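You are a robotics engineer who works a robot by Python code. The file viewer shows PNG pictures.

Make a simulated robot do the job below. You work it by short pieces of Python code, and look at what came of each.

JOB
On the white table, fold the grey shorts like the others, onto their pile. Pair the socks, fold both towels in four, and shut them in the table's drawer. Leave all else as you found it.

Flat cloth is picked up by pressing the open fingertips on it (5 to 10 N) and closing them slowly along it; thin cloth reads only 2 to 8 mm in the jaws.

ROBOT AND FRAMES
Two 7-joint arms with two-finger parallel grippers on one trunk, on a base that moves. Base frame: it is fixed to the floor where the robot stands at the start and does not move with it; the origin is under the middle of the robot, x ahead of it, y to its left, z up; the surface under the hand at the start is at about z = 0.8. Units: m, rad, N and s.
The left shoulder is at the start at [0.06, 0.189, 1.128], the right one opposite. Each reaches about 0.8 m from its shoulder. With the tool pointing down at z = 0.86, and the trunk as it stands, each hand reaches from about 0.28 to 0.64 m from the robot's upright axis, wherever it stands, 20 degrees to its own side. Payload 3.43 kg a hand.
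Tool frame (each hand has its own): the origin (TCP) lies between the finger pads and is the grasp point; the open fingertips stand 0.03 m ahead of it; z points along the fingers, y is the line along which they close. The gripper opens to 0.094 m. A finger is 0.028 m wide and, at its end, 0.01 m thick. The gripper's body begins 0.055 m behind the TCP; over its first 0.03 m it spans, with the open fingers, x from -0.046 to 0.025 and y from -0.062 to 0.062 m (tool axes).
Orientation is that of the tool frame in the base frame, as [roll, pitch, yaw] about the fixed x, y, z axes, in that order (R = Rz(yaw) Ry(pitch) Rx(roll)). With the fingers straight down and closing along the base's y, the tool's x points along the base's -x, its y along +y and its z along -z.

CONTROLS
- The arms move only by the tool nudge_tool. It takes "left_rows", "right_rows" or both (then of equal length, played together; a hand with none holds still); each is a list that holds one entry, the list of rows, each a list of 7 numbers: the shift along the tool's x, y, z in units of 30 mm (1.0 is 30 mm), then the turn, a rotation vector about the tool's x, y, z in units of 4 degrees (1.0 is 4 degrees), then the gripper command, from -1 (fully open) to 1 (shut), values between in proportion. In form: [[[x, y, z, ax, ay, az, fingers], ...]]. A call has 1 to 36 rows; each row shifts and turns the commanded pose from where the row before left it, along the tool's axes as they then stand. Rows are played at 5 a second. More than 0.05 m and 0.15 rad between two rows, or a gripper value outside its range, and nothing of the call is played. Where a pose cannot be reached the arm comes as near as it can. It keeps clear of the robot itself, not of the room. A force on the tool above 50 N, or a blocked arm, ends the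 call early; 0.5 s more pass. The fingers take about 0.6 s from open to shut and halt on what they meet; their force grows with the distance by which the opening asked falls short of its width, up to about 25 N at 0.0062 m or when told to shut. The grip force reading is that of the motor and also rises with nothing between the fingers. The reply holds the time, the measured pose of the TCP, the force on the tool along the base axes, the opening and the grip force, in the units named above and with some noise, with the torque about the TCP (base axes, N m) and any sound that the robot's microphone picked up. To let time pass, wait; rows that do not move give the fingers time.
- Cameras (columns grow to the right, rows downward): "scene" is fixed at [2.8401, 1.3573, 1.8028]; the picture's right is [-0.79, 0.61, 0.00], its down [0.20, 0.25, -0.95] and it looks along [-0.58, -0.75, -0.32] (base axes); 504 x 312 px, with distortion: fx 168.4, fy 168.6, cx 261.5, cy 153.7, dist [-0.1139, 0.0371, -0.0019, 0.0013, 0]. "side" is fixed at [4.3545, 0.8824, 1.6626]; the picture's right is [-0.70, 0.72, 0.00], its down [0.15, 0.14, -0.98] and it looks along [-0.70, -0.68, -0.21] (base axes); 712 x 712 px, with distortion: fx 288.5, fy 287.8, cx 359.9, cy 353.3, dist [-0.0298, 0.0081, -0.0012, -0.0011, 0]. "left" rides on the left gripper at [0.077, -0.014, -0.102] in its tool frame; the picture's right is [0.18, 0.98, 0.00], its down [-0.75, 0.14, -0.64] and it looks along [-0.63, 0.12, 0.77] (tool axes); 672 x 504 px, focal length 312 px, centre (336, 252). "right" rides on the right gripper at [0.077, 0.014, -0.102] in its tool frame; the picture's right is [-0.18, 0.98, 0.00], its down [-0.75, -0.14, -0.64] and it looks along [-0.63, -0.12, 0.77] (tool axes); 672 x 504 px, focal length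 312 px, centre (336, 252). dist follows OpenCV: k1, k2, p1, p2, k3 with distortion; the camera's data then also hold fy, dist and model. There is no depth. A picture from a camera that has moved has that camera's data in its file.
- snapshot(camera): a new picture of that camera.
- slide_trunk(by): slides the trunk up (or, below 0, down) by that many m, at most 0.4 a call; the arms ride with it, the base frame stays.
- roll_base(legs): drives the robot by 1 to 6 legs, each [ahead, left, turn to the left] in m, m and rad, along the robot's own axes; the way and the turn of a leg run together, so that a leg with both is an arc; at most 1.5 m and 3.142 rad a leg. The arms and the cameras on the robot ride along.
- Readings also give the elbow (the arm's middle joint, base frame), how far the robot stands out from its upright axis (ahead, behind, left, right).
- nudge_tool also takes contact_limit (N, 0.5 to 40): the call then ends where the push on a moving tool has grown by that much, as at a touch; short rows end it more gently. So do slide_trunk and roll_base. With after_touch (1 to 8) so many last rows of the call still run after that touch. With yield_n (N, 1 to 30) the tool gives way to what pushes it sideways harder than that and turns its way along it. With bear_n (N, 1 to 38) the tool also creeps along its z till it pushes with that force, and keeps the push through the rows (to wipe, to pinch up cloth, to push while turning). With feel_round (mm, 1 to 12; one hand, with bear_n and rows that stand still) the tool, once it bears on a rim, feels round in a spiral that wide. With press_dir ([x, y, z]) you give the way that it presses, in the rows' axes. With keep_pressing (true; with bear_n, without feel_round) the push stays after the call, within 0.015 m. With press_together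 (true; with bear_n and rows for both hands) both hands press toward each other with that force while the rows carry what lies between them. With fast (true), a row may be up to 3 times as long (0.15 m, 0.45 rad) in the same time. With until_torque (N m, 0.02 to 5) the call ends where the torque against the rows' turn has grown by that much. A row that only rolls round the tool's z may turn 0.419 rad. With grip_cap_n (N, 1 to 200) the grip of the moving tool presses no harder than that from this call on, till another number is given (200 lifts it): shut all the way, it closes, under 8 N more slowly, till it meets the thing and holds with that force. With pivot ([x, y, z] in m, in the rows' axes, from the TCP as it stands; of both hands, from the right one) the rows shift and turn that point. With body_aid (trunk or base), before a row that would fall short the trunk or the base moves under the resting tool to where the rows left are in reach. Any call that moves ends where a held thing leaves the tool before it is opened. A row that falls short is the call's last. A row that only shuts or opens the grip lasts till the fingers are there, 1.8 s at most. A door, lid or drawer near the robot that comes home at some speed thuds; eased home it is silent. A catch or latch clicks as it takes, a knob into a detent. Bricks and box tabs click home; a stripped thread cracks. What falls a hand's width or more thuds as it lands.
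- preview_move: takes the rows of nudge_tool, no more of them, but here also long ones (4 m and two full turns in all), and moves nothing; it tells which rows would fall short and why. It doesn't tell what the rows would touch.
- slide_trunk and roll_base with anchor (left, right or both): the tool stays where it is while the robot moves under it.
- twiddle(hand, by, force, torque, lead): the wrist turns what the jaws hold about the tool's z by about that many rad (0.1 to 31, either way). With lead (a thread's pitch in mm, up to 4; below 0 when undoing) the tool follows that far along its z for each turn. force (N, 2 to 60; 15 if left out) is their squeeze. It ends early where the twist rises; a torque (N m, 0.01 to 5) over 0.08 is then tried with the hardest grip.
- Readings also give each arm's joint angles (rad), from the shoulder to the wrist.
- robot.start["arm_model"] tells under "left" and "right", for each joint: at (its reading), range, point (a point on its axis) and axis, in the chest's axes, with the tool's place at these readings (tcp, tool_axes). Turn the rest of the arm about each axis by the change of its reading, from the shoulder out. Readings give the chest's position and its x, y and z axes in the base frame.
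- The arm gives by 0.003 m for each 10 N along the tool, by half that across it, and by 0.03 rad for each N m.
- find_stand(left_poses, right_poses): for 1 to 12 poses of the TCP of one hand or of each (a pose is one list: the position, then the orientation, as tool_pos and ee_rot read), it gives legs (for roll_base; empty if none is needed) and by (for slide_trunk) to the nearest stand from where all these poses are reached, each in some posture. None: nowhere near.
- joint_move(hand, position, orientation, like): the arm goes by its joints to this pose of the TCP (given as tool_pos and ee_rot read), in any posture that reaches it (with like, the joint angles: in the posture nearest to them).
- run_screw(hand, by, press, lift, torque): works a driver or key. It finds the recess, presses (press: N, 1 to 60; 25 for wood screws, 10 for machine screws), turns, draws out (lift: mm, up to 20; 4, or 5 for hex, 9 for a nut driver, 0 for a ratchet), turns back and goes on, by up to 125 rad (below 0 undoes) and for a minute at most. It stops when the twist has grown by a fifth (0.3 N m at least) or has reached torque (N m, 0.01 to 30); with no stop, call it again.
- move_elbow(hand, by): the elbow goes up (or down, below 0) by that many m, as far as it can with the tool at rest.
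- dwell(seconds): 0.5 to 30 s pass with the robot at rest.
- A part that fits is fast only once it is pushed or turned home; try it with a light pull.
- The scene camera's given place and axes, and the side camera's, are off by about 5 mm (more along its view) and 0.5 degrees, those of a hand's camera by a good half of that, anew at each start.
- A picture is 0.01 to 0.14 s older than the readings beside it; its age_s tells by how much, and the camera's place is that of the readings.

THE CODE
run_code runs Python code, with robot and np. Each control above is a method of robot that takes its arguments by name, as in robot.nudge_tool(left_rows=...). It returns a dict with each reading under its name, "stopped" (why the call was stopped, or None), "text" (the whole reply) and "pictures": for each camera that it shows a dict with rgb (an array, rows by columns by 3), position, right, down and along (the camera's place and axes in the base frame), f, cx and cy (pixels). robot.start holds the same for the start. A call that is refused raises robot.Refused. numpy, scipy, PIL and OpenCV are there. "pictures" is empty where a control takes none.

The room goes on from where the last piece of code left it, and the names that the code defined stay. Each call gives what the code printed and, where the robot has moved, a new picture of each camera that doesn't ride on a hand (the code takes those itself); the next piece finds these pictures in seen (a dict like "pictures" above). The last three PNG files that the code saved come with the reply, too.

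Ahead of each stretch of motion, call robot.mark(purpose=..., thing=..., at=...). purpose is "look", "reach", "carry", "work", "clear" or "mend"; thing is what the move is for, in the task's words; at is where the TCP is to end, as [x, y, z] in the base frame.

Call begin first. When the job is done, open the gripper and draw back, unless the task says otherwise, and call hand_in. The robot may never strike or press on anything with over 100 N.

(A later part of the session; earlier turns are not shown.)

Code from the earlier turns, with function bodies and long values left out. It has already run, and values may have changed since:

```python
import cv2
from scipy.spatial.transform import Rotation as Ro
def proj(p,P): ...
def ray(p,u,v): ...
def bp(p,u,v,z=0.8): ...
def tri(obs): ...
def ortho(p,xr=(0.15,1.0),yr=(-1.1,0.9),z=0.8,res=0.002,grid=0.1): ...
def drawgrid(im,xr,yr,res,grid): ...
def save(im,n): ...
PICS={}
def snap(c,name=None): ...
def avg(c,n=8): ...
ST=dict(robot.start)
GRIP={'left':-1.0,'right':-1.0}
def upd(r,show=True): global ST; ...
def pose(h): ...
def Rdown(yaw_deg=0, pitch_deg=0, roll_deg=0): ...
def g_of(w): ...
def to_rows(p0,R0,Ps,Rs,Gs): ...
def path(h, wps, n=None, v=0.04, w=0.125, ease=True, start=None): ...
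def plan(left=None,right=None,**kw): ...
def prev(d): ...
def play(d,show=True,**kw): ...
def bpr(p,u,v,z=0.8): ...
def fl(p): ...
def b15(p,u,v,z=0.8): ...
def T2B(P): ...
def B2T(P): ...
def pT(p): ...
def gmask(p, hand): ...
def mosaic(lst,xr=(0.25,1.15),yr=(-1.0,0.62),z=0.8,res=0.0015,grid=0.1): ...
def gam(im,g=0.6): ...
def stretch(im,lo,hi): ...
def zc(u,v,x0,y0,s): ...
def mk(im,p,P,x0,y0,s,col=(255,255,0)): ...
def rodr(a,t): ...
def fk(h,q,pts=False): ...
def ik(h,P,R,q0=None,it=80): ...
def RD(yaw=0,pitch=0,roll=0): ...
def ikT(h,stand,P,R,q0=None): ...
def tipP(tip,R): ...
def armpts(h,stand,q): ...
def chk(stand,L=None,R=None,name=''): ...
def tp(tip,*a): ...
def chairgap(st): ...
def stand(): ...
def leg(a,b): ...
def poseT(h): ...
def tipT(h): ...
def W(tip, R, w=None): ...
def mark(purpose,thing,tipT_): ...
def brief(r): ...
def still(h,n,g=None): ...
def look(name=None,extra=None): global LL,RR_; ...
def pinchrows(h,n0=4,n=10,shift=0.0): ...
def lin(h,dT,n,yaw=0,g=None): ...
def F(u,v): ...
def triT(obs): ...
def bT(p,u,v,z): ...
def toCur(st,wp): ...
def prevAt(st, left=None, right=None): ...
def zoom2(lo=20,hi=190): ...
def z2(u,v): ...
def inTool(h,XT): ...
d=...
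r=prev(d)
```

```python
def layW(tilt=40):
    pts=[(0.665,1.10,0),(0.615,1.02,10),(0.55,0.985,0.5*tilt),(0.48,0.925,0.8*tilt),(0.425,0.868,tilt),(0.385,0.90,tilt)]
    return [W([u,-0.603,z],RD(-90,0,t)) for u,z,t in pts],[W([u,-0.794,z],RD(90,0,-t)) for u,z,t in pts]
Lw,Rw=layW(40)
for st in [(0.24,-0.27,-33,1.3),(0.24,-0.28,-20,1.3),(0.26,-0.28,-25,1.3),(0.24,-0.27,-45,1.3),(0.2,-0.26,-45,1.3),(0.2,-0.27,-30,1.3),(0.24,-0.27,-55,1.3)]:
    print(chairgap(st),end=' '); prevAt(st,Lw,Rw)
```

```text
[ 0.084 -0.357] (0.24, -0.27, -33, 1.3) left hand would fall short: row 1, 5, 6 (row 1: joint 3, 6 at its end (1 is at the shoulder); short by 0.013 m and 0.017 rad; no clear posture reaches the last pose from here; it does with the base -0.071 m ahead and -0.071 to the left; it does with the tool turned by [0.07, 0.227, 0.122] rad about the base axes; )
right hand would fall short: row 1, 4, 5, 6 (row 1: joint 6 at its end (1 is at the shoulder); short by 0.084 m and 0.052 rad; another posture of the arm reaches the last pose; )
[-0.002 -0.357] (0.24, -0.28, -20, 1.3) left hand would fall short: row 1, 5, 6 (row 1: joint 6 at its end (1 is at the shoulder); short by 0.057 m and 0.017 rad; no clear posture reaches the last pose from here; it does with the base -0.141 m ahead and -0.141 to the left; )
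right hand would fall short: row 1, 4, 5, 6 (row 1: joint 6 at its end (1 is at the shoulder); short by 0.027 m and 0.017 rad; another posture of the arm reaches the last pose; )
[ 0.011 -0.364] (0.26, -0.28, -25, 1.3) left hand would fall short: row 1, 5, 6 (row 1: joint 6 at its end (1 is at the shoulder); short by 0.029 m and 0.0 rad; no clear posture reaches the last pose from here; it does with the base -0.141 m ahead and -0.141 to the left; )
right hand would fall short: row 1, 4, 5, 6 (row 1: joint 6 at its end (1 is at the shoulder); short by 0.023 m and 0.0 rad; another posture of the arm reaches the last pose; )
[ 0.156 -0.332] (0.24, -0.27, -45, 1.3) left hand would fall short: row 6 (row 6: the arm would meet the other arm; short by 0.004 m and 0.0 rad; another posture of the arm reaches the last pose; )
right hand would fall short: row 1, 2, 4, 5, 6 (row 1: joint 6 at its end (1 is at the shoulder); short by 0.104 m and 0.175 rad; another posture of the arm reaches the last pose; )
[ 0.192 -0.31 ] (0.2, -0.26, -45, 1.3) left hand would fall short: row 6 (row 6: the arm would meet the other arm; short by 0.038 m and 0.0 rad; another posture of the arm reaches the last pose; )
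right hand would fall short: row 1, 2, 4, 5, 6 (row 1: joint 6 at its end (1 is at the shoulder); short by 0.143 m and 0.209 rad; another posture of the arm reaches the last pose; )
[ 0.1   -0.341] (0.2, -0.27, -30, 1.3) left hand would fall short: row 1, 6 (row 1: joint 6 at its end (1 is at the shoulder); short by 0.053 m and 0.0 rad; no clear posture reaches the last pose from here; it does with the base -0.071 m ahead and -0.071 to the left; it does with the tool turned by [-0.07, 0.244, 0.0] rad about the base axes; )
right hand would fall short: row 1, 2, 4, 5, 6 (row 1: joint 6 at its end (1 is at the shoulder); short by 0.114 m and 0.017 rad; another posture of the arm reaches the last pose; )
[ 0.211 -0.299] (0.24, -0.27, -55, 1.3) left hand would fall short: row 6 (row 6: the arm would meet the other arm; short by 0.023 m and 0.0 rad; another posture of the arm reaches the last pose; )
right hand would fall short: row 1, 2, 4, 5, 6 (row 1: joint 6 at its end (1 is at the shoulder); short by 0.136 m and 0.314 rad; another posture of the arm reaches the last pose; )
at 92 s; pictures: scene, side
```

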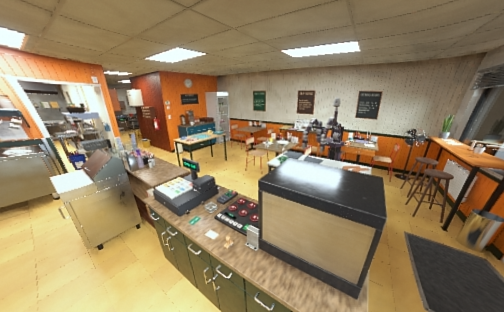

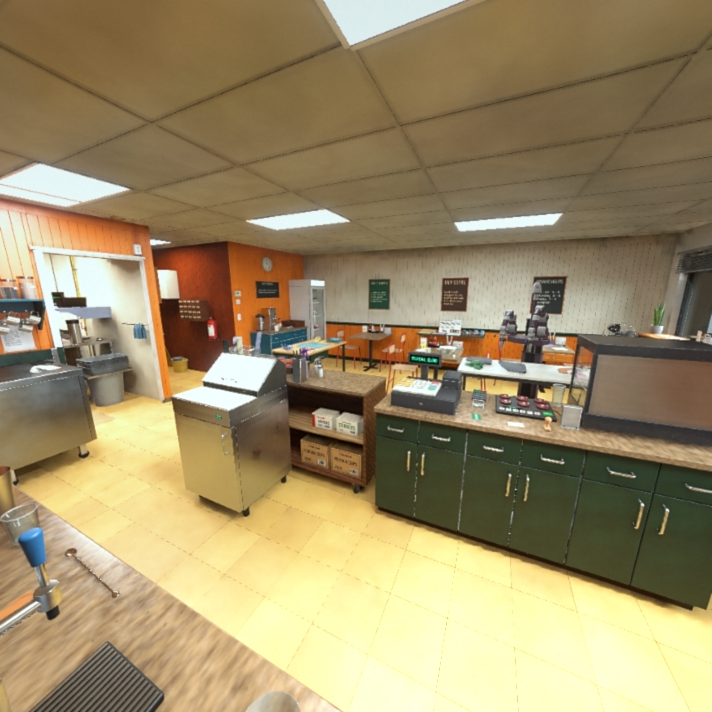

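```python
def layT(t0,t1,pl,pr):
    pts=[(0.66,1.09,t0),(0.615,1.02,t0),(0.55,0.985,0.7*t0+0.3*t1),(0.48,0.925,0.3*t0+0.7*t1),(0.425,0.868,t1),(0.40,0.90,t1)]
    return [([u,-0.603,z],RD(-90,pl,0)) for u,z,t in pts],[([u,-0.794,z],RD(90,-pr,0)) for u,z,t in pts],[t for u,z,t in pts]
def tiltU(R,t): return Ro.from_euler('y',-t,degrees=True)*R
def evalLay(st,t0,t1,pl,pr):
    L,R,T=layT(t0,t1,pl,pr); err=0;gap=9; q={'left':np.array([0,0.8,0.3,1.5,0,0.5,-1.]),'right':np.array([0,0.8,0.3,1.5,0,0.5,-1.5])}
    for l,r,t in zip(L,R,T):
        A={}
        for h,x in(('left',l),('right',r)):
            Rr=tiltU(x[1],t); q[h],e=ikT(h,st,tipP(x[0],Rr),Rr,q[h]); err=max(err,e); A[h]=armpts(h,st,q[h])
        gap=min(gap,np.linalg.norm(A['left'][:,None]-A['right'][None],axis=2).min())
    return err,gap
res=[]
for st in [(0.24,-0.28,-20),(0.24,-0.28,-33),(0.24,-0.27,-42),(0.18,-0.28,-15),(0.18,-0.275,-28)]:
  for zc_ in (1.22,1.3):
    for t0,t1 in((20,30),(25,40)):
      for pl,pr in((0,0),(0,20),(15,20)):
        e,g=evalLay(st+(zc_,),t0,t1,pl,pr); res.append((e<1e-3,round(g,3),round(e,3),st,zc_,t0,t1,pl,pr))
for x in sorted(res,reverse=True)[:20]: print(x)
```

```text
(np.True_, np.float64(0.152), np.float64(0.0), (0.24, -0.27, -42), 1.3, 20, 30, 15, 20)
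(np.True_, np.float64(0.15), np.float64(0.0), (0.24, -0.27, -42), 1.22, 20, 30, 15, 20)
(np.True_, np.float64(0.15), np.float64(0.0), (0.18, -0.275, -28), 1.3, 20, 30, 15, 20)
(np.True_, np.float64(0.15), np.float64(0.0), (0.18, -0.275, -28), 1.22, 20, 30, 15, 20)
(np.True_, np.float64(0.127), np.float64(0.0), (0.24, -0.27, -42), 1.3, 25, 40, 15, 20)
(np.True_, np.float64(0.122), np.float64(0.0), (0.18, -0.275, -28), 1.3, 25, 40, 15, 20)
(np.True_, np.float64(0.122), np.float64(0.0), (0.18, -0.275, -28), 1.22, 25, 40, 15, 20)
(np.True_, np.float64(0.117), np.float64(0.0), (0.24, -0.27, -42), 1.22, 25, 40, 15, 20)
(np.True_, np.float64(0.116), np.float64(0.0), (0.24, -0.28, -33), 1.3, 20, 30, 15, 20)
(np.True_, np.float64(0.116), np.float64(0.0), (0.24, -0.28, -33), 1.22, 20, 30, 15, 20)
(np.True_, np.float64(0.1), np.float64(0.0), (0.24, -0.28, -33), 1.3, 20, 30, 0, 20)
(np.True_, np.float64(0.1), np.float64(0.0), (0.18, -0.275, -28), 1.3, 25, 40, 0, 20)
(np.True_, np.float64(0.1), np.float64(0.0), (0.18, -0.275, -28), 1.3, 20, 30, 0, 20)
(np.True_, np.float64(0.099), np.float64(0.0), (0.24, -0.27, -42), 1.3, 25, 40, 0, 20)
(np.True_, np.float64(0.099), np.float64(0.0), (0.24, -0.27, -42), 1.3, 20, 30, 0, 20)
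(np.True_, np.float64(0.099), np.float64(0.0), (0.24, -0.28, -33), 1.3, 25, 40, 0, 20)
(np.True_, np.float64(0.099), np.float64(0.0), (0.18, -0.28, -15), 1.3, 20, 30, 15, 20)
(np.True_, np.float64(0.099), np.float64(0.0), (0.18, -0.28, -15), 1.22, 20, 30, 15, 20)
(np.True_, np.float64(0.098), np.float64(0.0), (0.18, -0.275, -28), 1.22, 25, 40, 0, 20)
(np.True_, np.float64(0.097), np.float64(0.0), (0.24, -0.28, -33), 1.22, 20, 30, 0, 20)
at 92 s; pictures: none, as the robot has not moved
```

```python
def layW(t0,t1,pl,pr):
    L,R,T=layT(t0,t1,pl,pr)
    return [W(l[0],tiltU(l[1],t)) for l,t in zip(L,T)],[W(l[0],tiltU(l[1],t)) for l,t in zip(R,T)]
for st in [(0.24,-0.27,-42,1.22),(0.18,-0.275,-28,1.22),(0.2,-0.275,-33,1.22),(0.2,-0.275,-33,1.28)]:
  for a in [(22,35,20,20),(22,45,25,25)]:
    Lw,Rw=layW(*a); print(a,chairgap(st),end=' '); prevAt(st,Lw,Rw)
```

```text
(22, 35, 20, 20) [ 0.139 -0.339] (0.24, -0.27, -42, 1.22) left hand would fall short: row 6 (row 6: the arm would meet the robot's body; short by 0.009 m and 0.0 rad; the last pose is in reach with the trunk moved by -0.1 m; )
(22, 45, 25, 25) [ 0.139 -0.339] (0.24, -0.27, -42, 1.22) left hand would fall short: row 5, 6 (row 5: the arm would meet the robot's body; short by 0.039 m and 0.052 rad; the last pose is in reach with the trunk moved by -0.15 m; )
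(22, 35, 20, 20) [ 0.103 -0.33 ] (0.18, -0.275, -28, 1.22) every row is in reach
(22, 45, 25, 25) [ 0.103 -0.33 ] (0.18, -0.275, -28, 1.22) left hand would fall short: row 5, 6 (row 5: the arm would meet the robot's body; short by 0.009 m and 0.017 rad; the last pose is in reach with the trunk moved by -0.15 m; )
(22, 35, 20, 20) [ 0.115 -0.331] (0.2, -0.275, -33, 1.22) left hand would fall short: row 6 (row 6: the arm would meet the robot's body; short by 0.008 m and 0.0 rad; the last pose is in reach with the trunk moved by -0.05 m; )
(22, 45, 25, 25) [ 0.115 -0.331] (0.2, -0.275, -33, 1.22) left hand would fall short: row 5, 6 (row 5: the arm would meet the robot's body; short by 0.014 m and 0.017 rad; the last pose is in reach with the trunk moved by -0.15 m; )
(22, 35, 20, 20) [ 0.115 -0.331] (0.2, -0.275, -33, 1.28) left hand would fall short: row 6 (row 6: the arm would meet the robot's body; short by 0.006 m and 0.0 rad; the last pose is in reach with the trunk moved by -0.1 m; )
(22, 45, 25, 25) [ 0.115 -0.331] (0.2, -0.275, -33, 1.28) left hand would fall short: row 5, 6 (row 5: the arm would meet the robot's body; short by 0.021 m and 0.035 rad; the last pose is in reach with the trunk moved by -0.2 m; )
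right hand would fall short: row 4, 5, 6 (row 4: joint 3 at its end (1 is at the shoulder); short by 0.082 m and 0.14 rad; another posture of the arm reaches the last pose; )
at 92 s; pictures: scene, side
```

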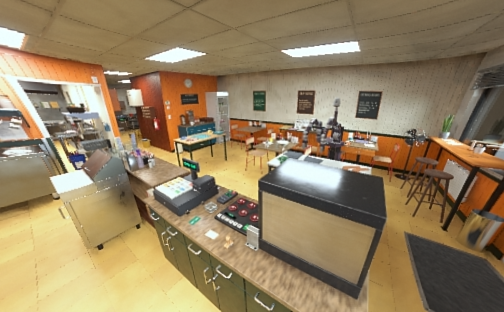

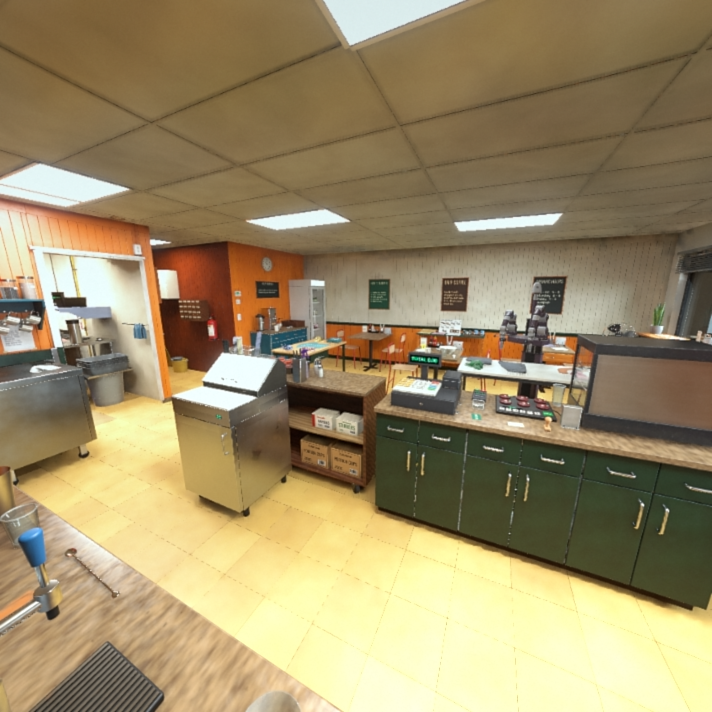

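```python
mark('reach','grey shorts',[0.672,-0.23,0.81])
RLc=RD(-96,15);RRc=RD(84,-15)
d=plan(left=[W([0.672,-0.213,0.87],RLc,0.072),W([0.671,-0.228,0.819],RLc,0.072)],right=[W([0.652,-0.405,0.87],RRc,0.072),W([0.651,-0.415,0.817],RRc,0.072)])
r=prev(d)
if 'every row' in r['text']:
    play(d)
    play({'left':pinchrows('left',7,10),'right':pinchrows('right',7,10)},bear_n=8)
    look('23')
```

```text
7 rows; every row is in reach
t 94.2 stopped: None stand [  0.246  -0.153 -32.97    1.221]
  left tipT [ 0.6713 -0.2273  0.8177] z [-0.03 -0.25 -0.97] y [ 0.99 -0.11 -0.  ] F [0.1 0.2 0.5] open 0.0721 gf 0.1
  right tipT [ 0.6525 -0.4159  0.8175] z [-0.02 -0.26 -0.97] y [-0.99  0.1  -0.01] F [ 0.2 -0.5 -0.1] open 0.0723 gf 0.1
t 104.8 stopped: None stand [  0.244  -0.153 -32.97    1.221]
  left tipT [ 0.6712 -0.2307  0.8115] z [-0.02 -0.26 -0.97] y [ 0.99 -0.1   0.01] F [-1.2 -1.   8.5] open 0.0114 gf 22.8
  right tipT [ 0.653  -0.4182  0.8099] z [-0.02 -0.26 -0.97] y [-1.    0.1  -0.01] F [0.6 0.8 7.4] open 0.0086 gf 11.9
at 105 s; pictures: scene, side, a.png
```

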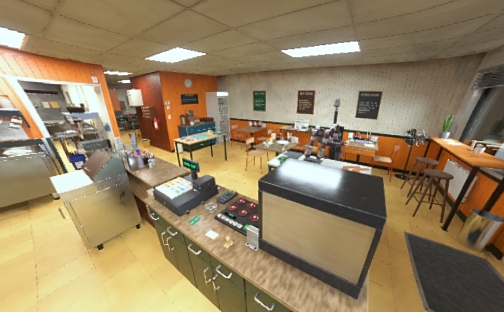

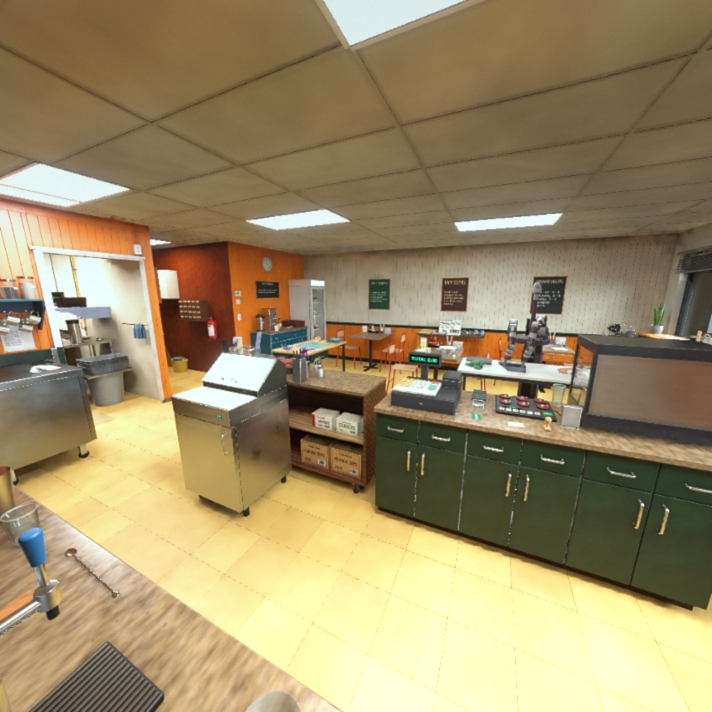

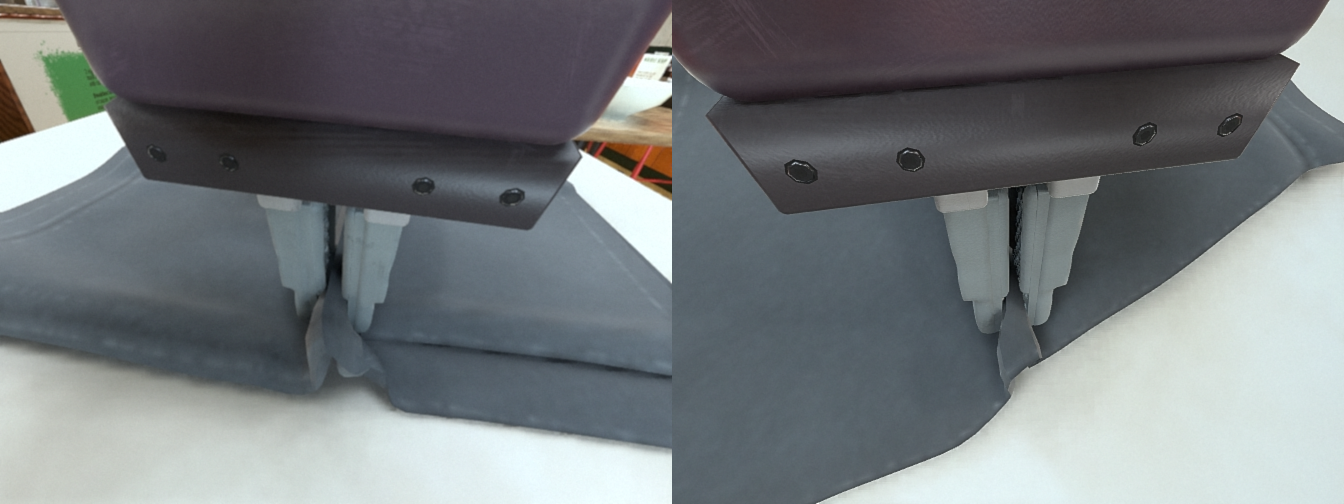

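```python
mark('carry','grey shorts',[0.425,-0.70,0.868])
stP=(0.18,-0.27,-28,1.221)
def tW(tip,R,t,w=None): return W(tip,tiltU(R,t),w)
eL=toCur(stP,tW([0.665,-0.603,1.11],RD(-90,20),24)); eR=toCur(stP,tW([0.665,-0.792,1.11],RD(90,-20),24))
print(B2T(eL[0]),B2T(eR[0]))
d=plan(left=[W([0.671,-0.231,0.87],RLc),tW([0.675,-0.245,1.0],RD(-96,17),8),tW([0.68,-0.30,1.09],RD(-95,19),20),eL],
       right=[W([0.653,-0.418,0.87],RRc),tW([0.657,-0.432,1.0],RD(84,-17),8),tW([0.663,-0.487,1.09],RD(85,-19),20),eR],v=0.03)
r=prev(d)
if 'every row' in r['text']:
    play(d); look('24')
    s=avg('side',4); save(cv2.resize(s['rgb'][290:410,440:600],None,fx=6,fy=6,interpolation=cv2.INTER_CUBIC),'b')
```

```text
[ 0.68797919 -0.51526516  1.13615356] [ 0.67160685 -0.70355469  1.13615356]
19 rows; every row is in reach
t 110.0 stopped: None stand [  0.245  -0.155 -32.97    1.224]
  left tipT [ 0.6997 -0.5264  1.1065] z [ 0.35 -0.37 -0.86] y [ 0.91 -0.08  0.4 ] F [-0.3 -0.4 -1.4] open 0.0093 gf 16.8
  right tipT [ 0.6815 -0.7136  1.1075] z [ 0.35 -0.38 -0.86] y [-0.91  0.08 -0.4 ] F [-0.1  0.  -1.1] open 0.0078 gf 10.5
at 112 s; pictures: scene, side, a.png, b.png
```

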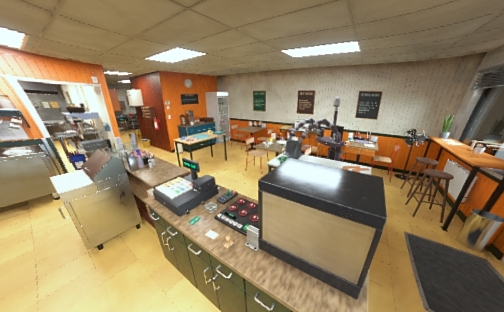

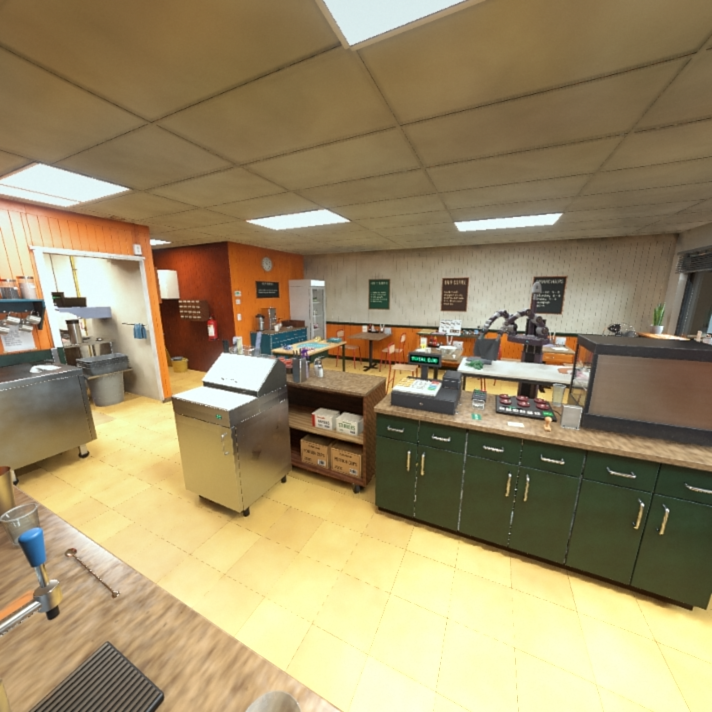

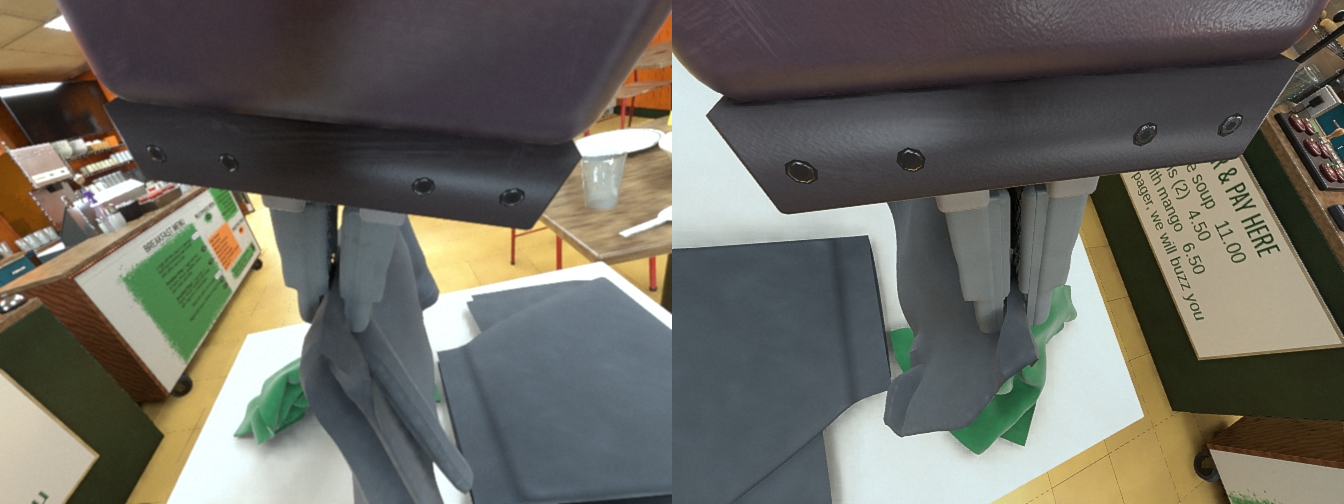

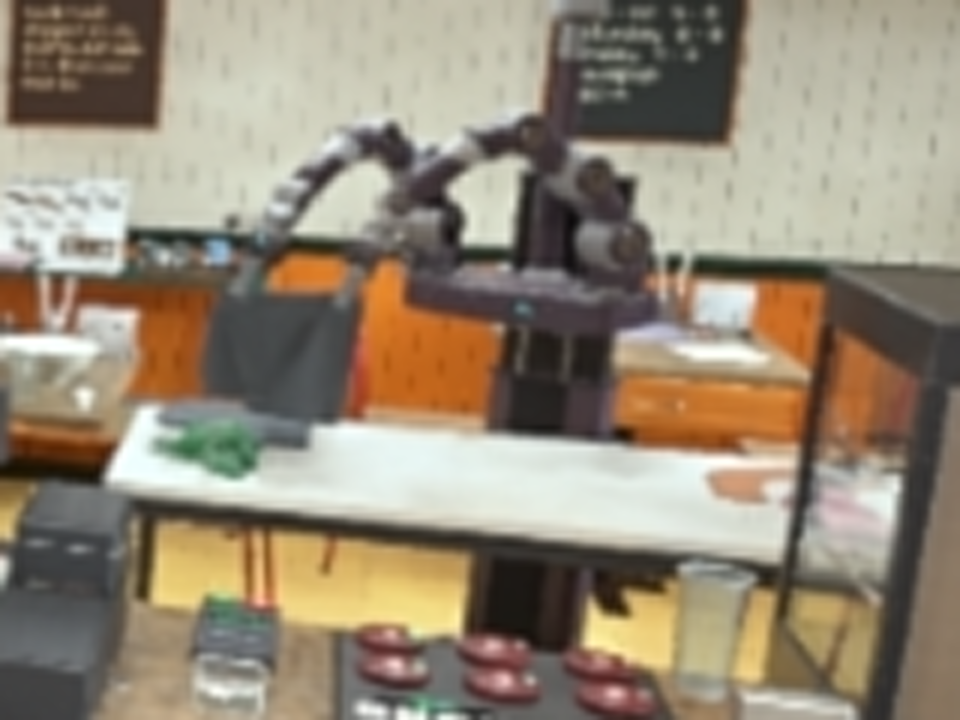

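```python
r=upd(robot.roll_base(legs=[leg(stand(),stP)])); print(r['text'][-420:])
look('25')
s=avg('side',4); save(cv2.resize(s['rgb'][290:410,440:600],None,fx=6,fy=6,interpolation=cv2.INTER_CUBIC),'b')
save(np.hstack([ortho(pT(LL),(0.33,0.85),(-0.95,-0.45),0.838,0.001,0.05),ortho(pT(RR_),(0.33,0.85),(-0.95,-0.45),0.838,0.001,0.05)]),'c')
```

```text
t 114.4 stopped: None stand [  0.181  -0.269 -27.893   1.224]
  left tipT [ 0.6659 -0.5982  1.1066] z [ 0.38 -0.33 -0.86] y [ 0.92 -0.    0.4 ] F [ 0.   0.  -1.2] open 0.0093 gf 16.6
  right tipT [ 0.6648 -0.7864  1.1076] z [ 0.38 -0.34 -0.86] y [-0.91  0.   -0.4 ] F [-0.   0.2 -1.2] open 0.0078 gf 10.2
0.01]
right_opening: 0.0078
right_gripper_force: 10.2
right_joint angles: [0.024, 0.599, 0.386, 1.103, -0.227, 0.538, -1.841]
right_elbow: [0.523, -0.4328, 1.4151]
trunk travel left (down, up): [-0.796, 0.194]
robot x, y, heading: [0.26, -0.193, -0.155]
stands out: [0.69, 0.26, 0.28, 0.32]
chest position: [0.2584, -0.1955, 1.2239]
chest axes: [[0.988, -0.1546, -0.0025], [0.1546, 0.988, 0.0006], [0.0024, -0.001, 1.0]]
at 116 s; pictures: scene, side, a.png, b.png, c.png
```

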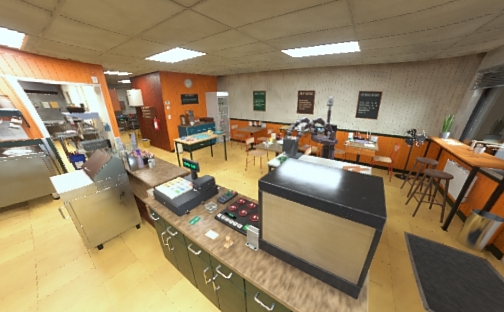

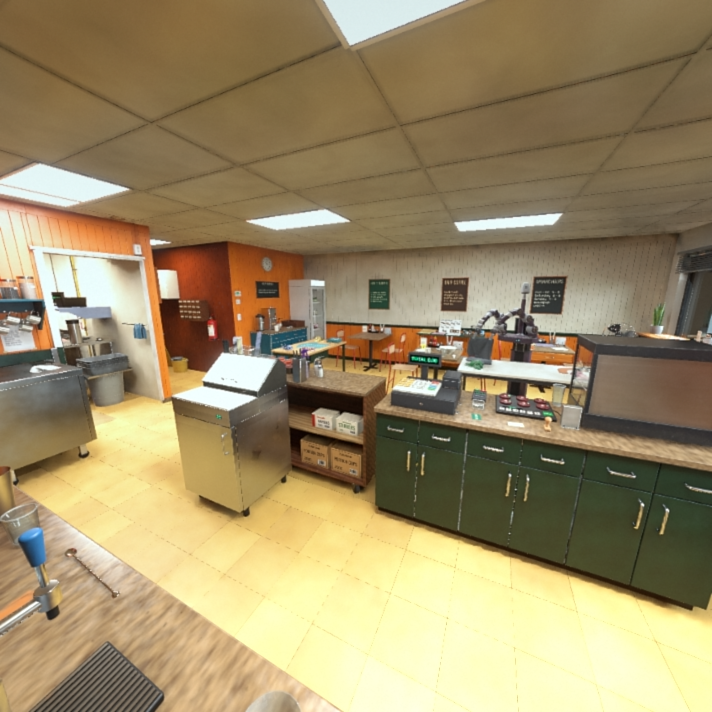

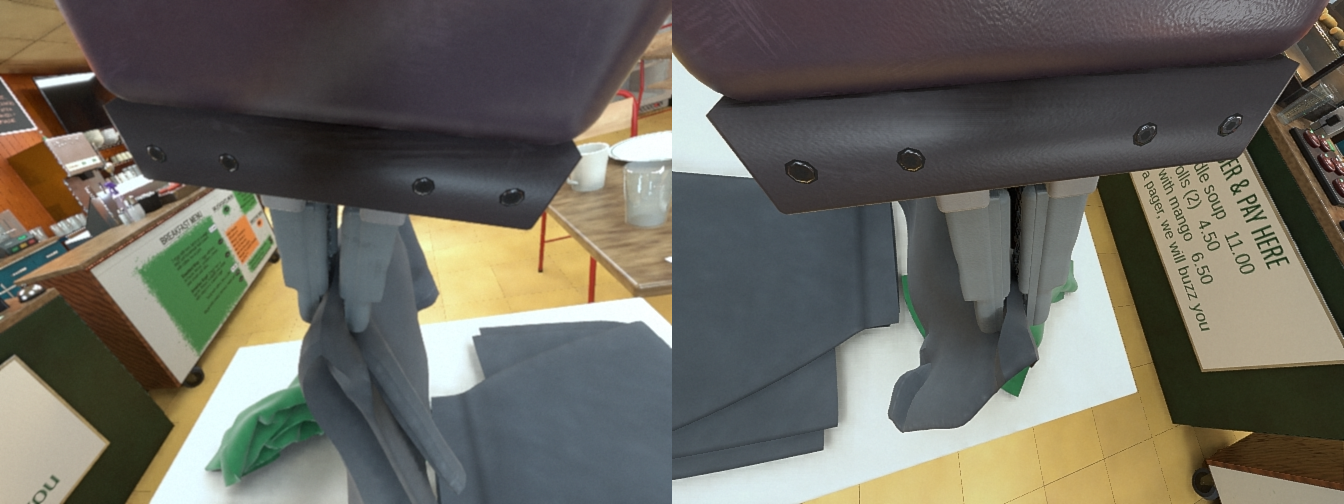

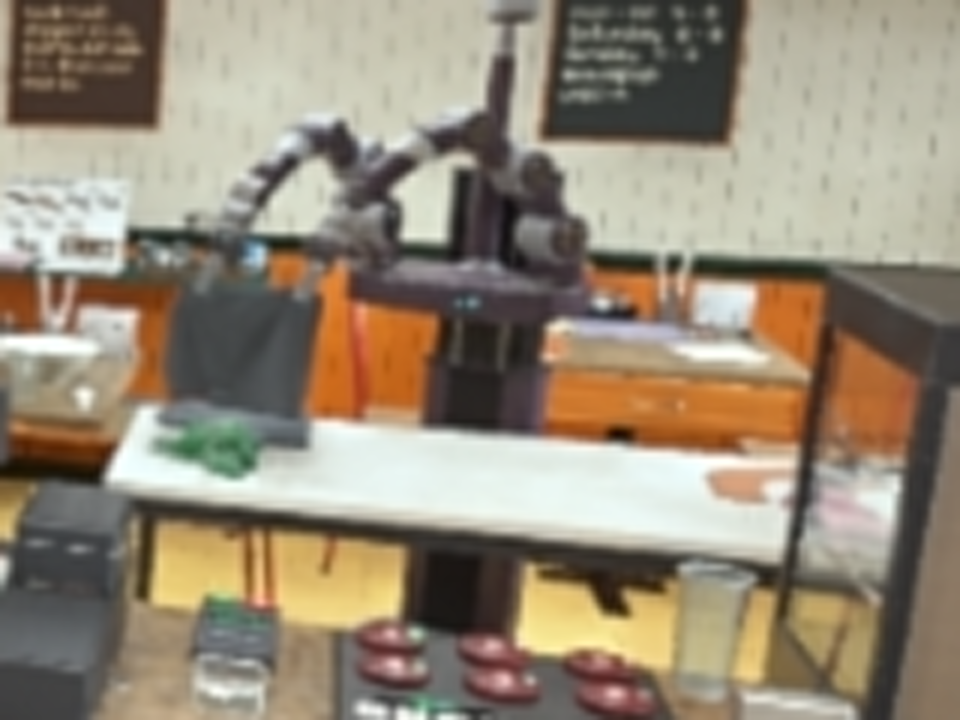

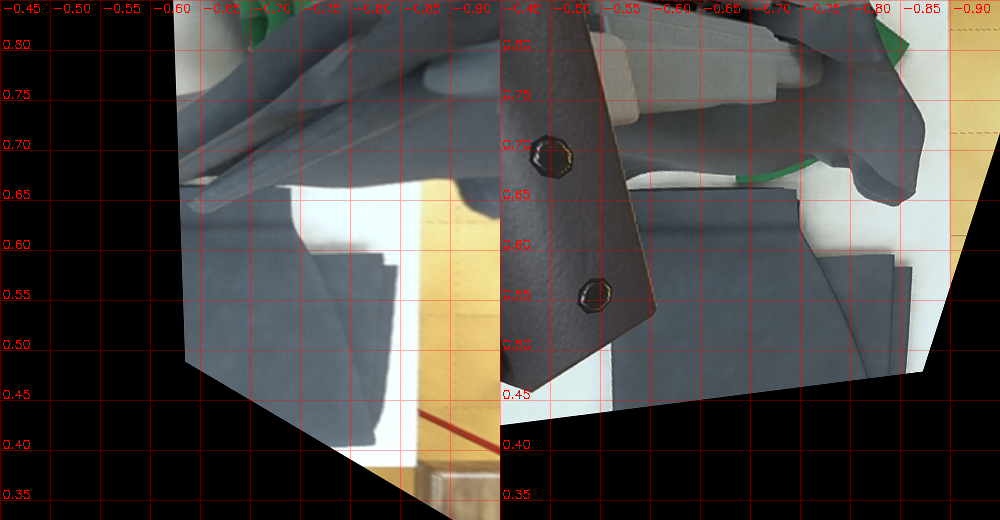

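```python
pts=[(0.652,1.065,24),(0.618,1.02,24),(0.555,0.98,27),(0.483,0.922,32),(0.428,0.868,36)]
d=plan(left=[tW([u,-0.601,z],RD(-90,20),t) for u,z,t in pts],right=[tW([u,-0.790,z],RD(90,-20),t) for u,z,t in pts],v=0.022)
r=prev(d)
if 'every row' in r['text']:
    play(d); look('26')
    s=avg('side',4); save(cv2.resize(s['rgb'][290:410,440:600],None,fx=6,fy=6,interpolation=cv2.INTER_CUBIC),'b')
```

```text
17 rows; every row is in reach
t 121.9 stopped: None stand [  0.179  -0.269 -27.888   1.224]
  left tipT [ 0.4282 -0.6031  0.8674] z [ 0.55 -0.34 -0.76] y [0.81 0.   0.59] F [0.2 0.5 0.1] open 0.0086 gf 25.2
  right tipT [ 0.4279 -0.7908  0.8674] z [ 0.55 -0.34 -0.76] y [-0.81  0.   -0.59] F [ 0.2 -0.1 -0.6] open 0.0078 gf 10.7
at 122 s; pictures: scene, side, a.png, b.png
```

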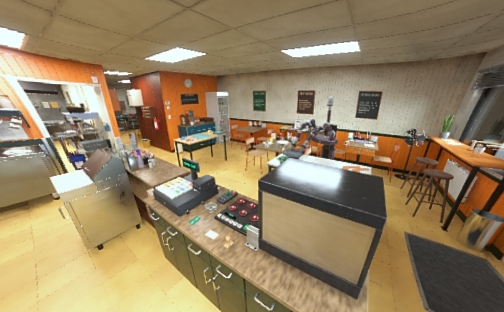

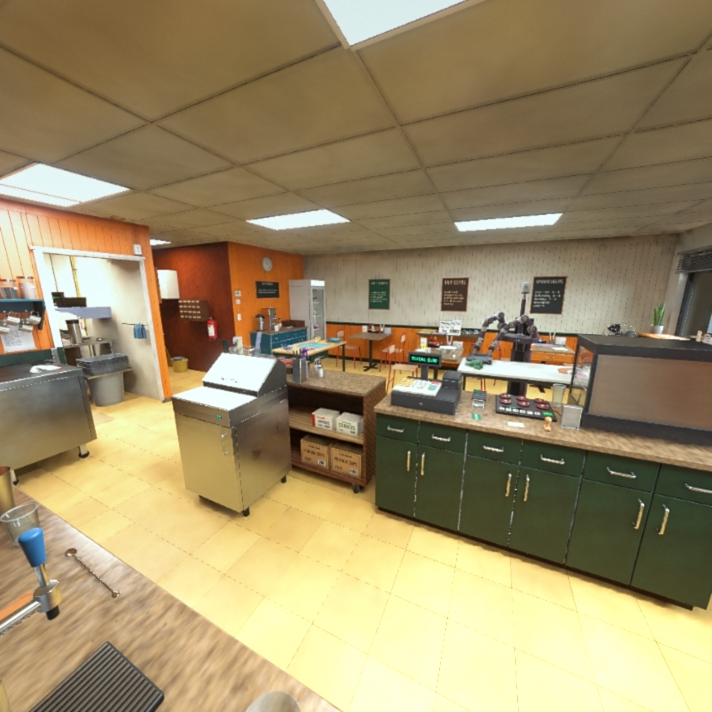

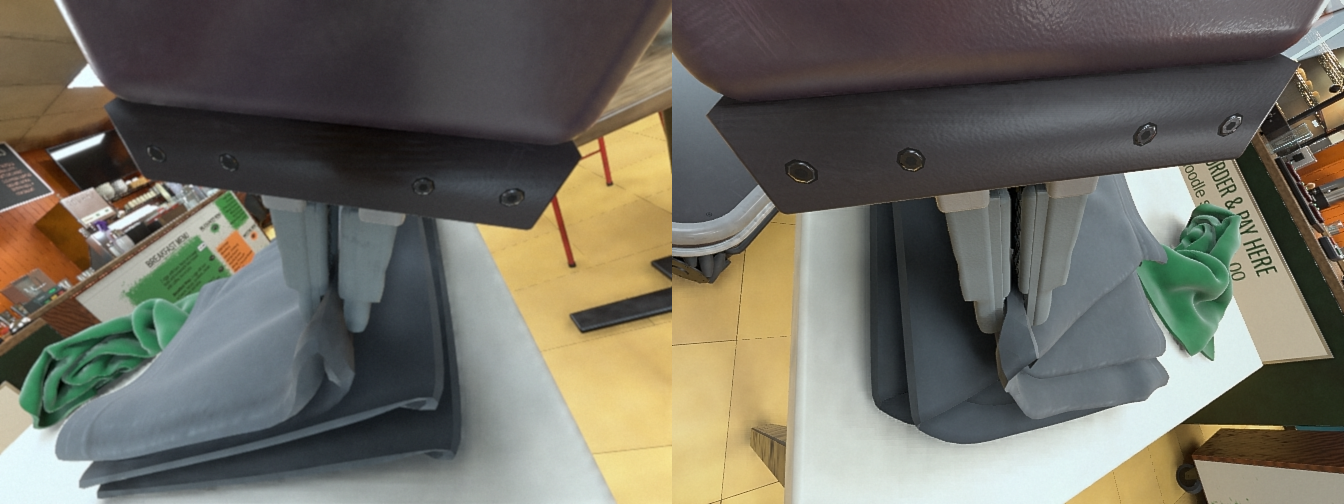

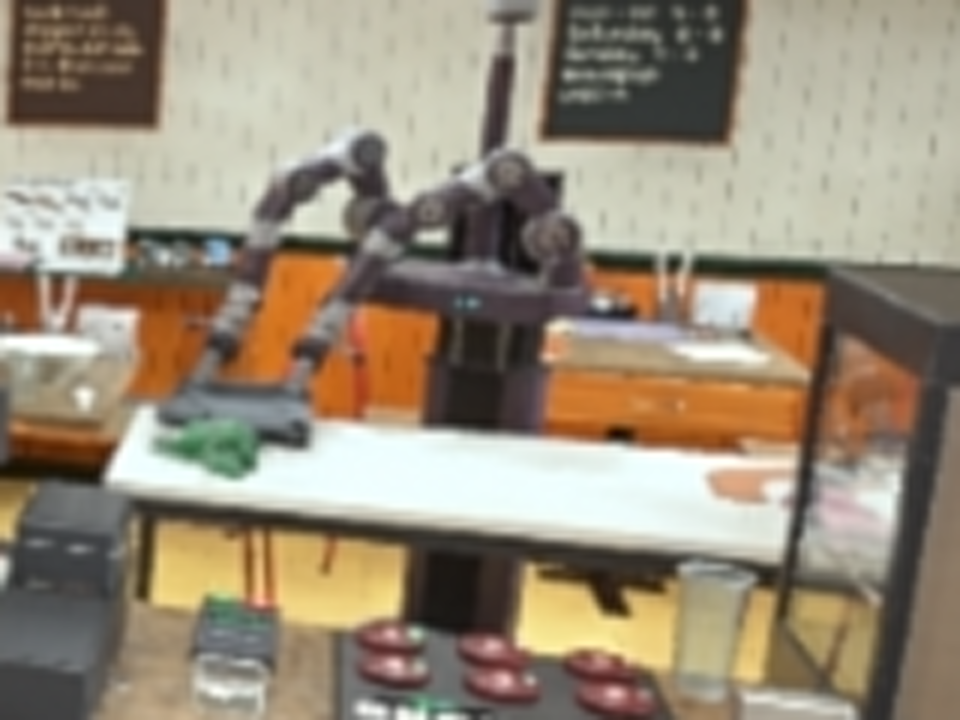

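```python
L26=PICS['L26'];R26=PICS['R26']
for n,q,zs in [('my wb left',(57,458),(0.84,0.85)),('pile wb left',(83,468),(0.83,0.838)),('pile near left',(438,398),(0.833,)),('my left side',(200,445),(0.845,)),('my left near',(330,410),(0.845,0.855))]:
    print(n,[bT(L26,*q,z) for z in zs])
for n,q,zs in [('pile near right',(245,425),(0.833,)),('my hem right',(494,375),(0.84,)),('my hem right2',(492,350),(0.845,)),('my wb right',(494,258),(0.845,)),('my near right',(362,417),(0.845,))]:
    print(n,[bT(R26,*q,z) for z in zs])
save(np.hstack([ortho(pT(LL),(0.33,0.75),(-0.92,-0.5),0.842,0.0008,0.05),ortho(pT(RR_),(0.33,0.75),(-0.92,-0.5),0.842,0.0008,0.05)]),'c')
```

```text
my wb left [array([ 0.7112, -0.5799,  0.84  ]), array([ 0.6755, -0.5702,  0.85  ])]
pile wb left [array([ 0.6753, -0.5736,  0.83  ]), array([ 0.652, -0.567,  0.838])]
pile near left [array([ 0.395 , -0.5668,  0.833 ])]
my left side [array([ 0.5148, -0.5594,  0.845 ])]
my left near [array([ 0.4366, -0.5624,  0.845 ]), array([ 0.4283, -0.5541,  0.855 ])]
pile near right [array([ 0.3932, -0.8365,  0.833 ])]
my hem right [array([ 0.6214, -0.8528,  0.84  ])]
my hem right2 [array([ 0.6221, -0.8322,  0.845 ])]
my wb right [array([ 0.7014, -0.7381,  0.845 ])]
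my near right [array([ 0.4519, -0.8469,  0.845 ])]
at 122 s; pictures: c.png
```

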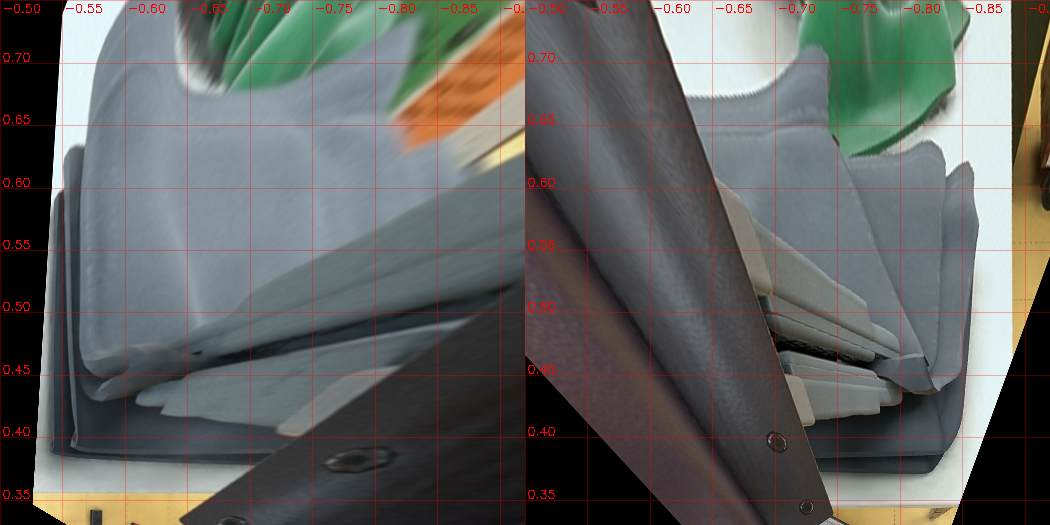

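```python
d=plan(left=[tW([0.417,-0.602,0.863],RD(-90,20),36)],right=[tW([0.417,-0.790,0.863],RD(90,-20),36)],v=0.012)
r=prev(d)
if 'every row' in r['text']:
    play(d,False)
    mark('clear','grey shorts',[0.55,-0.5,1.02])
    g=g_of(0.032)
    pre={h:[[0,0,0,0,0,0,g_of(0.022)],[0,0,0,0,0,0,g],[0,0,0,0,0,0,g]] for h in('left','right')}
    GRIP['left']=GRIP['right']=g
    d=plan(left=[tW([0.40,-0.60,0.885],RD(-90,18),33),tW([0.41,-0.585,0.94],RD(-90,15),20),W([0.55,-0.47,1.02],RD(-90,15),0.094)],
           right=[tW([0.40,-0.79,0.885],RD(90,-18),33),tW([0.40,-0.785,0.94],RD(80,-15),20),W([0.43,-0.74,1.04],RD(10,5),0.094)],v=0.03)
    d={h:pre[h]+d[h] for h in d}
    r=prev(d)
    if 'every row' in r['text']:
        play(d); look('27')
        save(np.hstack([ortho(pT(LL),(0.33,0.75),(-0.92,-0.5),0.85,0.0008,0.05),ortho(pT(RR_),(0.33,0.75),(-0.92,-0.5),0.85,0.0008,0.05)]),'c')
```

```text
3 rows; every row is in reach
18 rows; right hand would fall short: row 11, 12, 13, 14, 15, 16, 17 (row 11: joint 5 at its end (1 is at the shoulder); short by 0.009 m and 0.07 rad; another posture of the arm reaches the last pose; with body_aid the robot looks for a place from which the rows are in reach)
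at 123 s; pictures: scene, side
```

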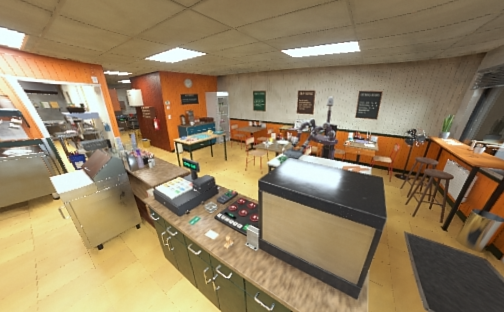

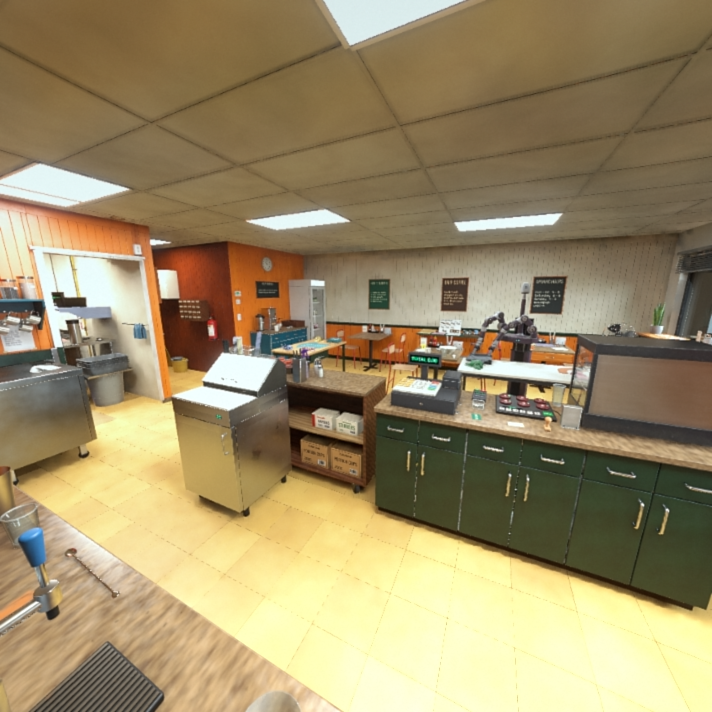

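```python
print(ST['right_joint angles'],ST['left_joint angles']); brief(ST)
Lret=[tW([0.40,-0.60,0.885],RD(-90,18),33),tW([0.41,-0.585,0.94],RD(-90,15),20),W([0.55,-0.47,1.02],RD(-90,15),0.094)]
opts={'a':[tW([0.40,-0.79,0.885],RD(90,-20),36),tW([0.42,-0.785,0.95],RD(90,-20),34),tW([0.50,-0.78,1.0],RD(70,-15),22),W([0.47,-0.74,1.04],RD(10,5),0.094)],
'b':[tW([0.40,-0.79,0.885],RD(90,-20),36),tW([0.42,-0.785,0.95],RD(80,-15),25),tW([0.48,-0.77,1.0],RD(50,0),10),W([0.47,-0.74,1.04],RD(10,0),0.094)],
'c':[tW([0.40,-0.79,0.885],RD(90,-15),30),tW([0.41,-0.785,0.95],RD(80,0),8),W([0.43,-0.74,1.04],RD(10,0),0.094)]}
D={}
for k,o in opts.items():
    D[k]=plan(left=Lret,right=o,v=0.03); D[k]={h:pre[h]+D[k][h] for h in D[k]}; print(k,end=' '); prev(D[k])
```

```text
[0.557, 0.339, 1.484, 1.122, -0.63, -0.545, -1.836] [-1.166, 0.642, 1.288, 0.709, -1.391, 0.627, 1.199]
t 122.9 stopped: None stand [  0.179  -0.269 -27.888   1.224]
  left tipT [ 0.4175 -0.6016  0.8633] z [ 0.55 -0.34 -0.76] y [0.81 0.   0.59] F [ 0.9 -0.1  0. ] open 0.0086 gf 24.6
  right tipT [ 0.4173 -0.7908  0.8634] z [ 0.56 -0.35 -0.76] y [-0.81 -0.   -0.59] F [ 0.3  0.2 -0.5] open 0.0078 gf 9.3
a 20 rows; right hand would fall short: row 11, 12, 13, 14, 15, 16, 17, 18 (row 11: the arm can't take that pose from this posture; short by 0.01 m and 0.105 rad; another posture of the arm reaches the last pose; with body_aid the robot looks for a place from which the rows are in reach)
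b 18 rows; right hand would fall short: row 13, 14, 15, 16, 17 (row 13: joint 5 at its end (1 is at the shoulder); short by 0.011 m and 0.14 rad; another posture of the arm reaches the last pose; with body_aid the robot looks for a place from which the rows are in reach)
c 19 rows; right hand would fall short: row 10, 11, 12, 13, 14, 15, 16, 17, 18 (row 10: joint 5 at its end (1 is at the shoulder); short by 0.01 m and 0.087 rad; another posture of the arm reaches the last pose; with body_aid the robot looks for a place from which the rows are in reach)
at 123 s; pictures: scene, side
```

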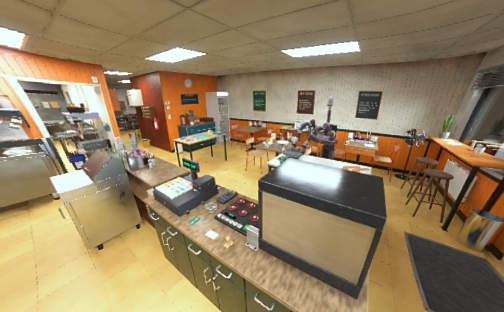

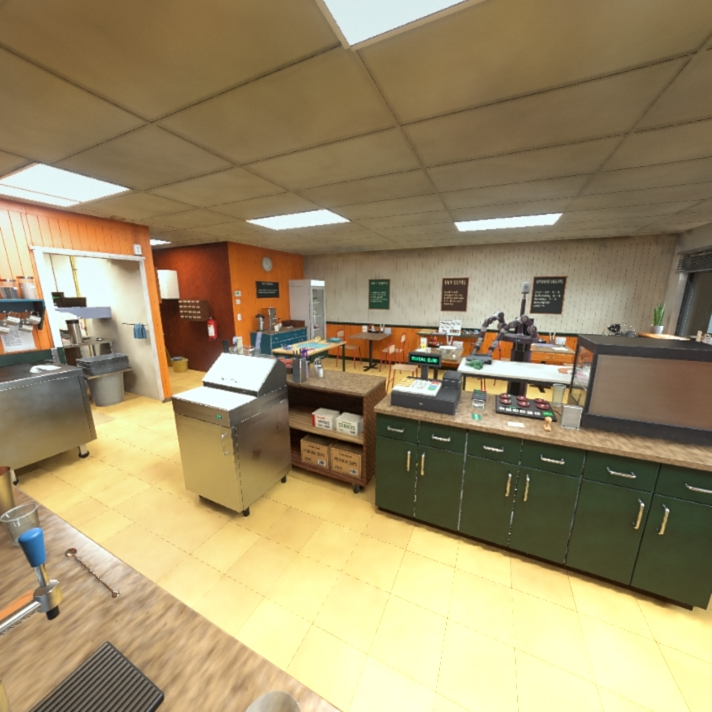

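```python
def fkT(h,q,st=None):
    st=st or stand(); P,Q=fk(h,q); Rb=Ro.from_euler('z',st[2],degrees=True)
    return Rb.apply(P)+[st[0],st[1],st[3]],Rb*Ro.from_matrix(Q)
# radial direction of the right arm ~ -58 deg; keep the tilt in that plane
def radial(tip,yaw,tilt,h='right',w=None):
    s=stand(); sh=np.array([s[0],s[1]])+Ro.from_euler('z',s[2],degrees=True).apply([0.058,0.189 if h=='left' else -0.189,0])[:2]
    a=np.arctan2(tip[1]-sh[1],tip[0]-sh[0]); ax=np.array([np.sin(a),-np.cos(a),0])
    return W(tip,Ro.from_rotvec(ax*np.radians(tilt))*RD(yaw),w)
o=[tW([0.40,-0.79,0.885],RD(90,-22),33),radial([0.41,-0.785,0.94],70,36),radial([0.425,-0.765,0.99],45,20),radial([0.44,-0.74,1.04],5,4,w=0.094)]
d=plan(left=Lret,right=o,v=0.03); d={h:pre[h]+d[h] for h in d}; r=prev(d)
if 'every row' in r['text']:
    play(d); look('27'); print(ST['right_joint angles'])
    save(np.hstack([ortho(pT(LL),(0.33,0.75),(-0.92,-0.5),0.85,0.0008,0.05),ortho(pT(RR_),(0.33,0.75),(-0.92,-0.5),0.85,0.0008,0.05)]),'c')
```

```text
18 rows; every row is in reach
t 130.3 stopped: None stand [  0.18   -0.269 -27.888   1.346]
  left tipT [ 0.5488 -0.4698  1.0208] z [ 0.   -0.26 -0.97] y [ 1.   -0.    0.01] F [-0.2 -0.   0.8] open 0.0937 gf 0.1
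  right tipT [ 0.4375 -0.738   1.0364] z [ 0.09 -0.16 -0.98] y [-0.08  0.98 -0.17] F [ 0.1 -0.3 -0.3] open 0.0938 gf 0.1
[0.23, 0.977, -0.209, 2.152, 2.215, -0.075, -3.026]
at 130 s; pictures: scene, side, a.png, c.png
```

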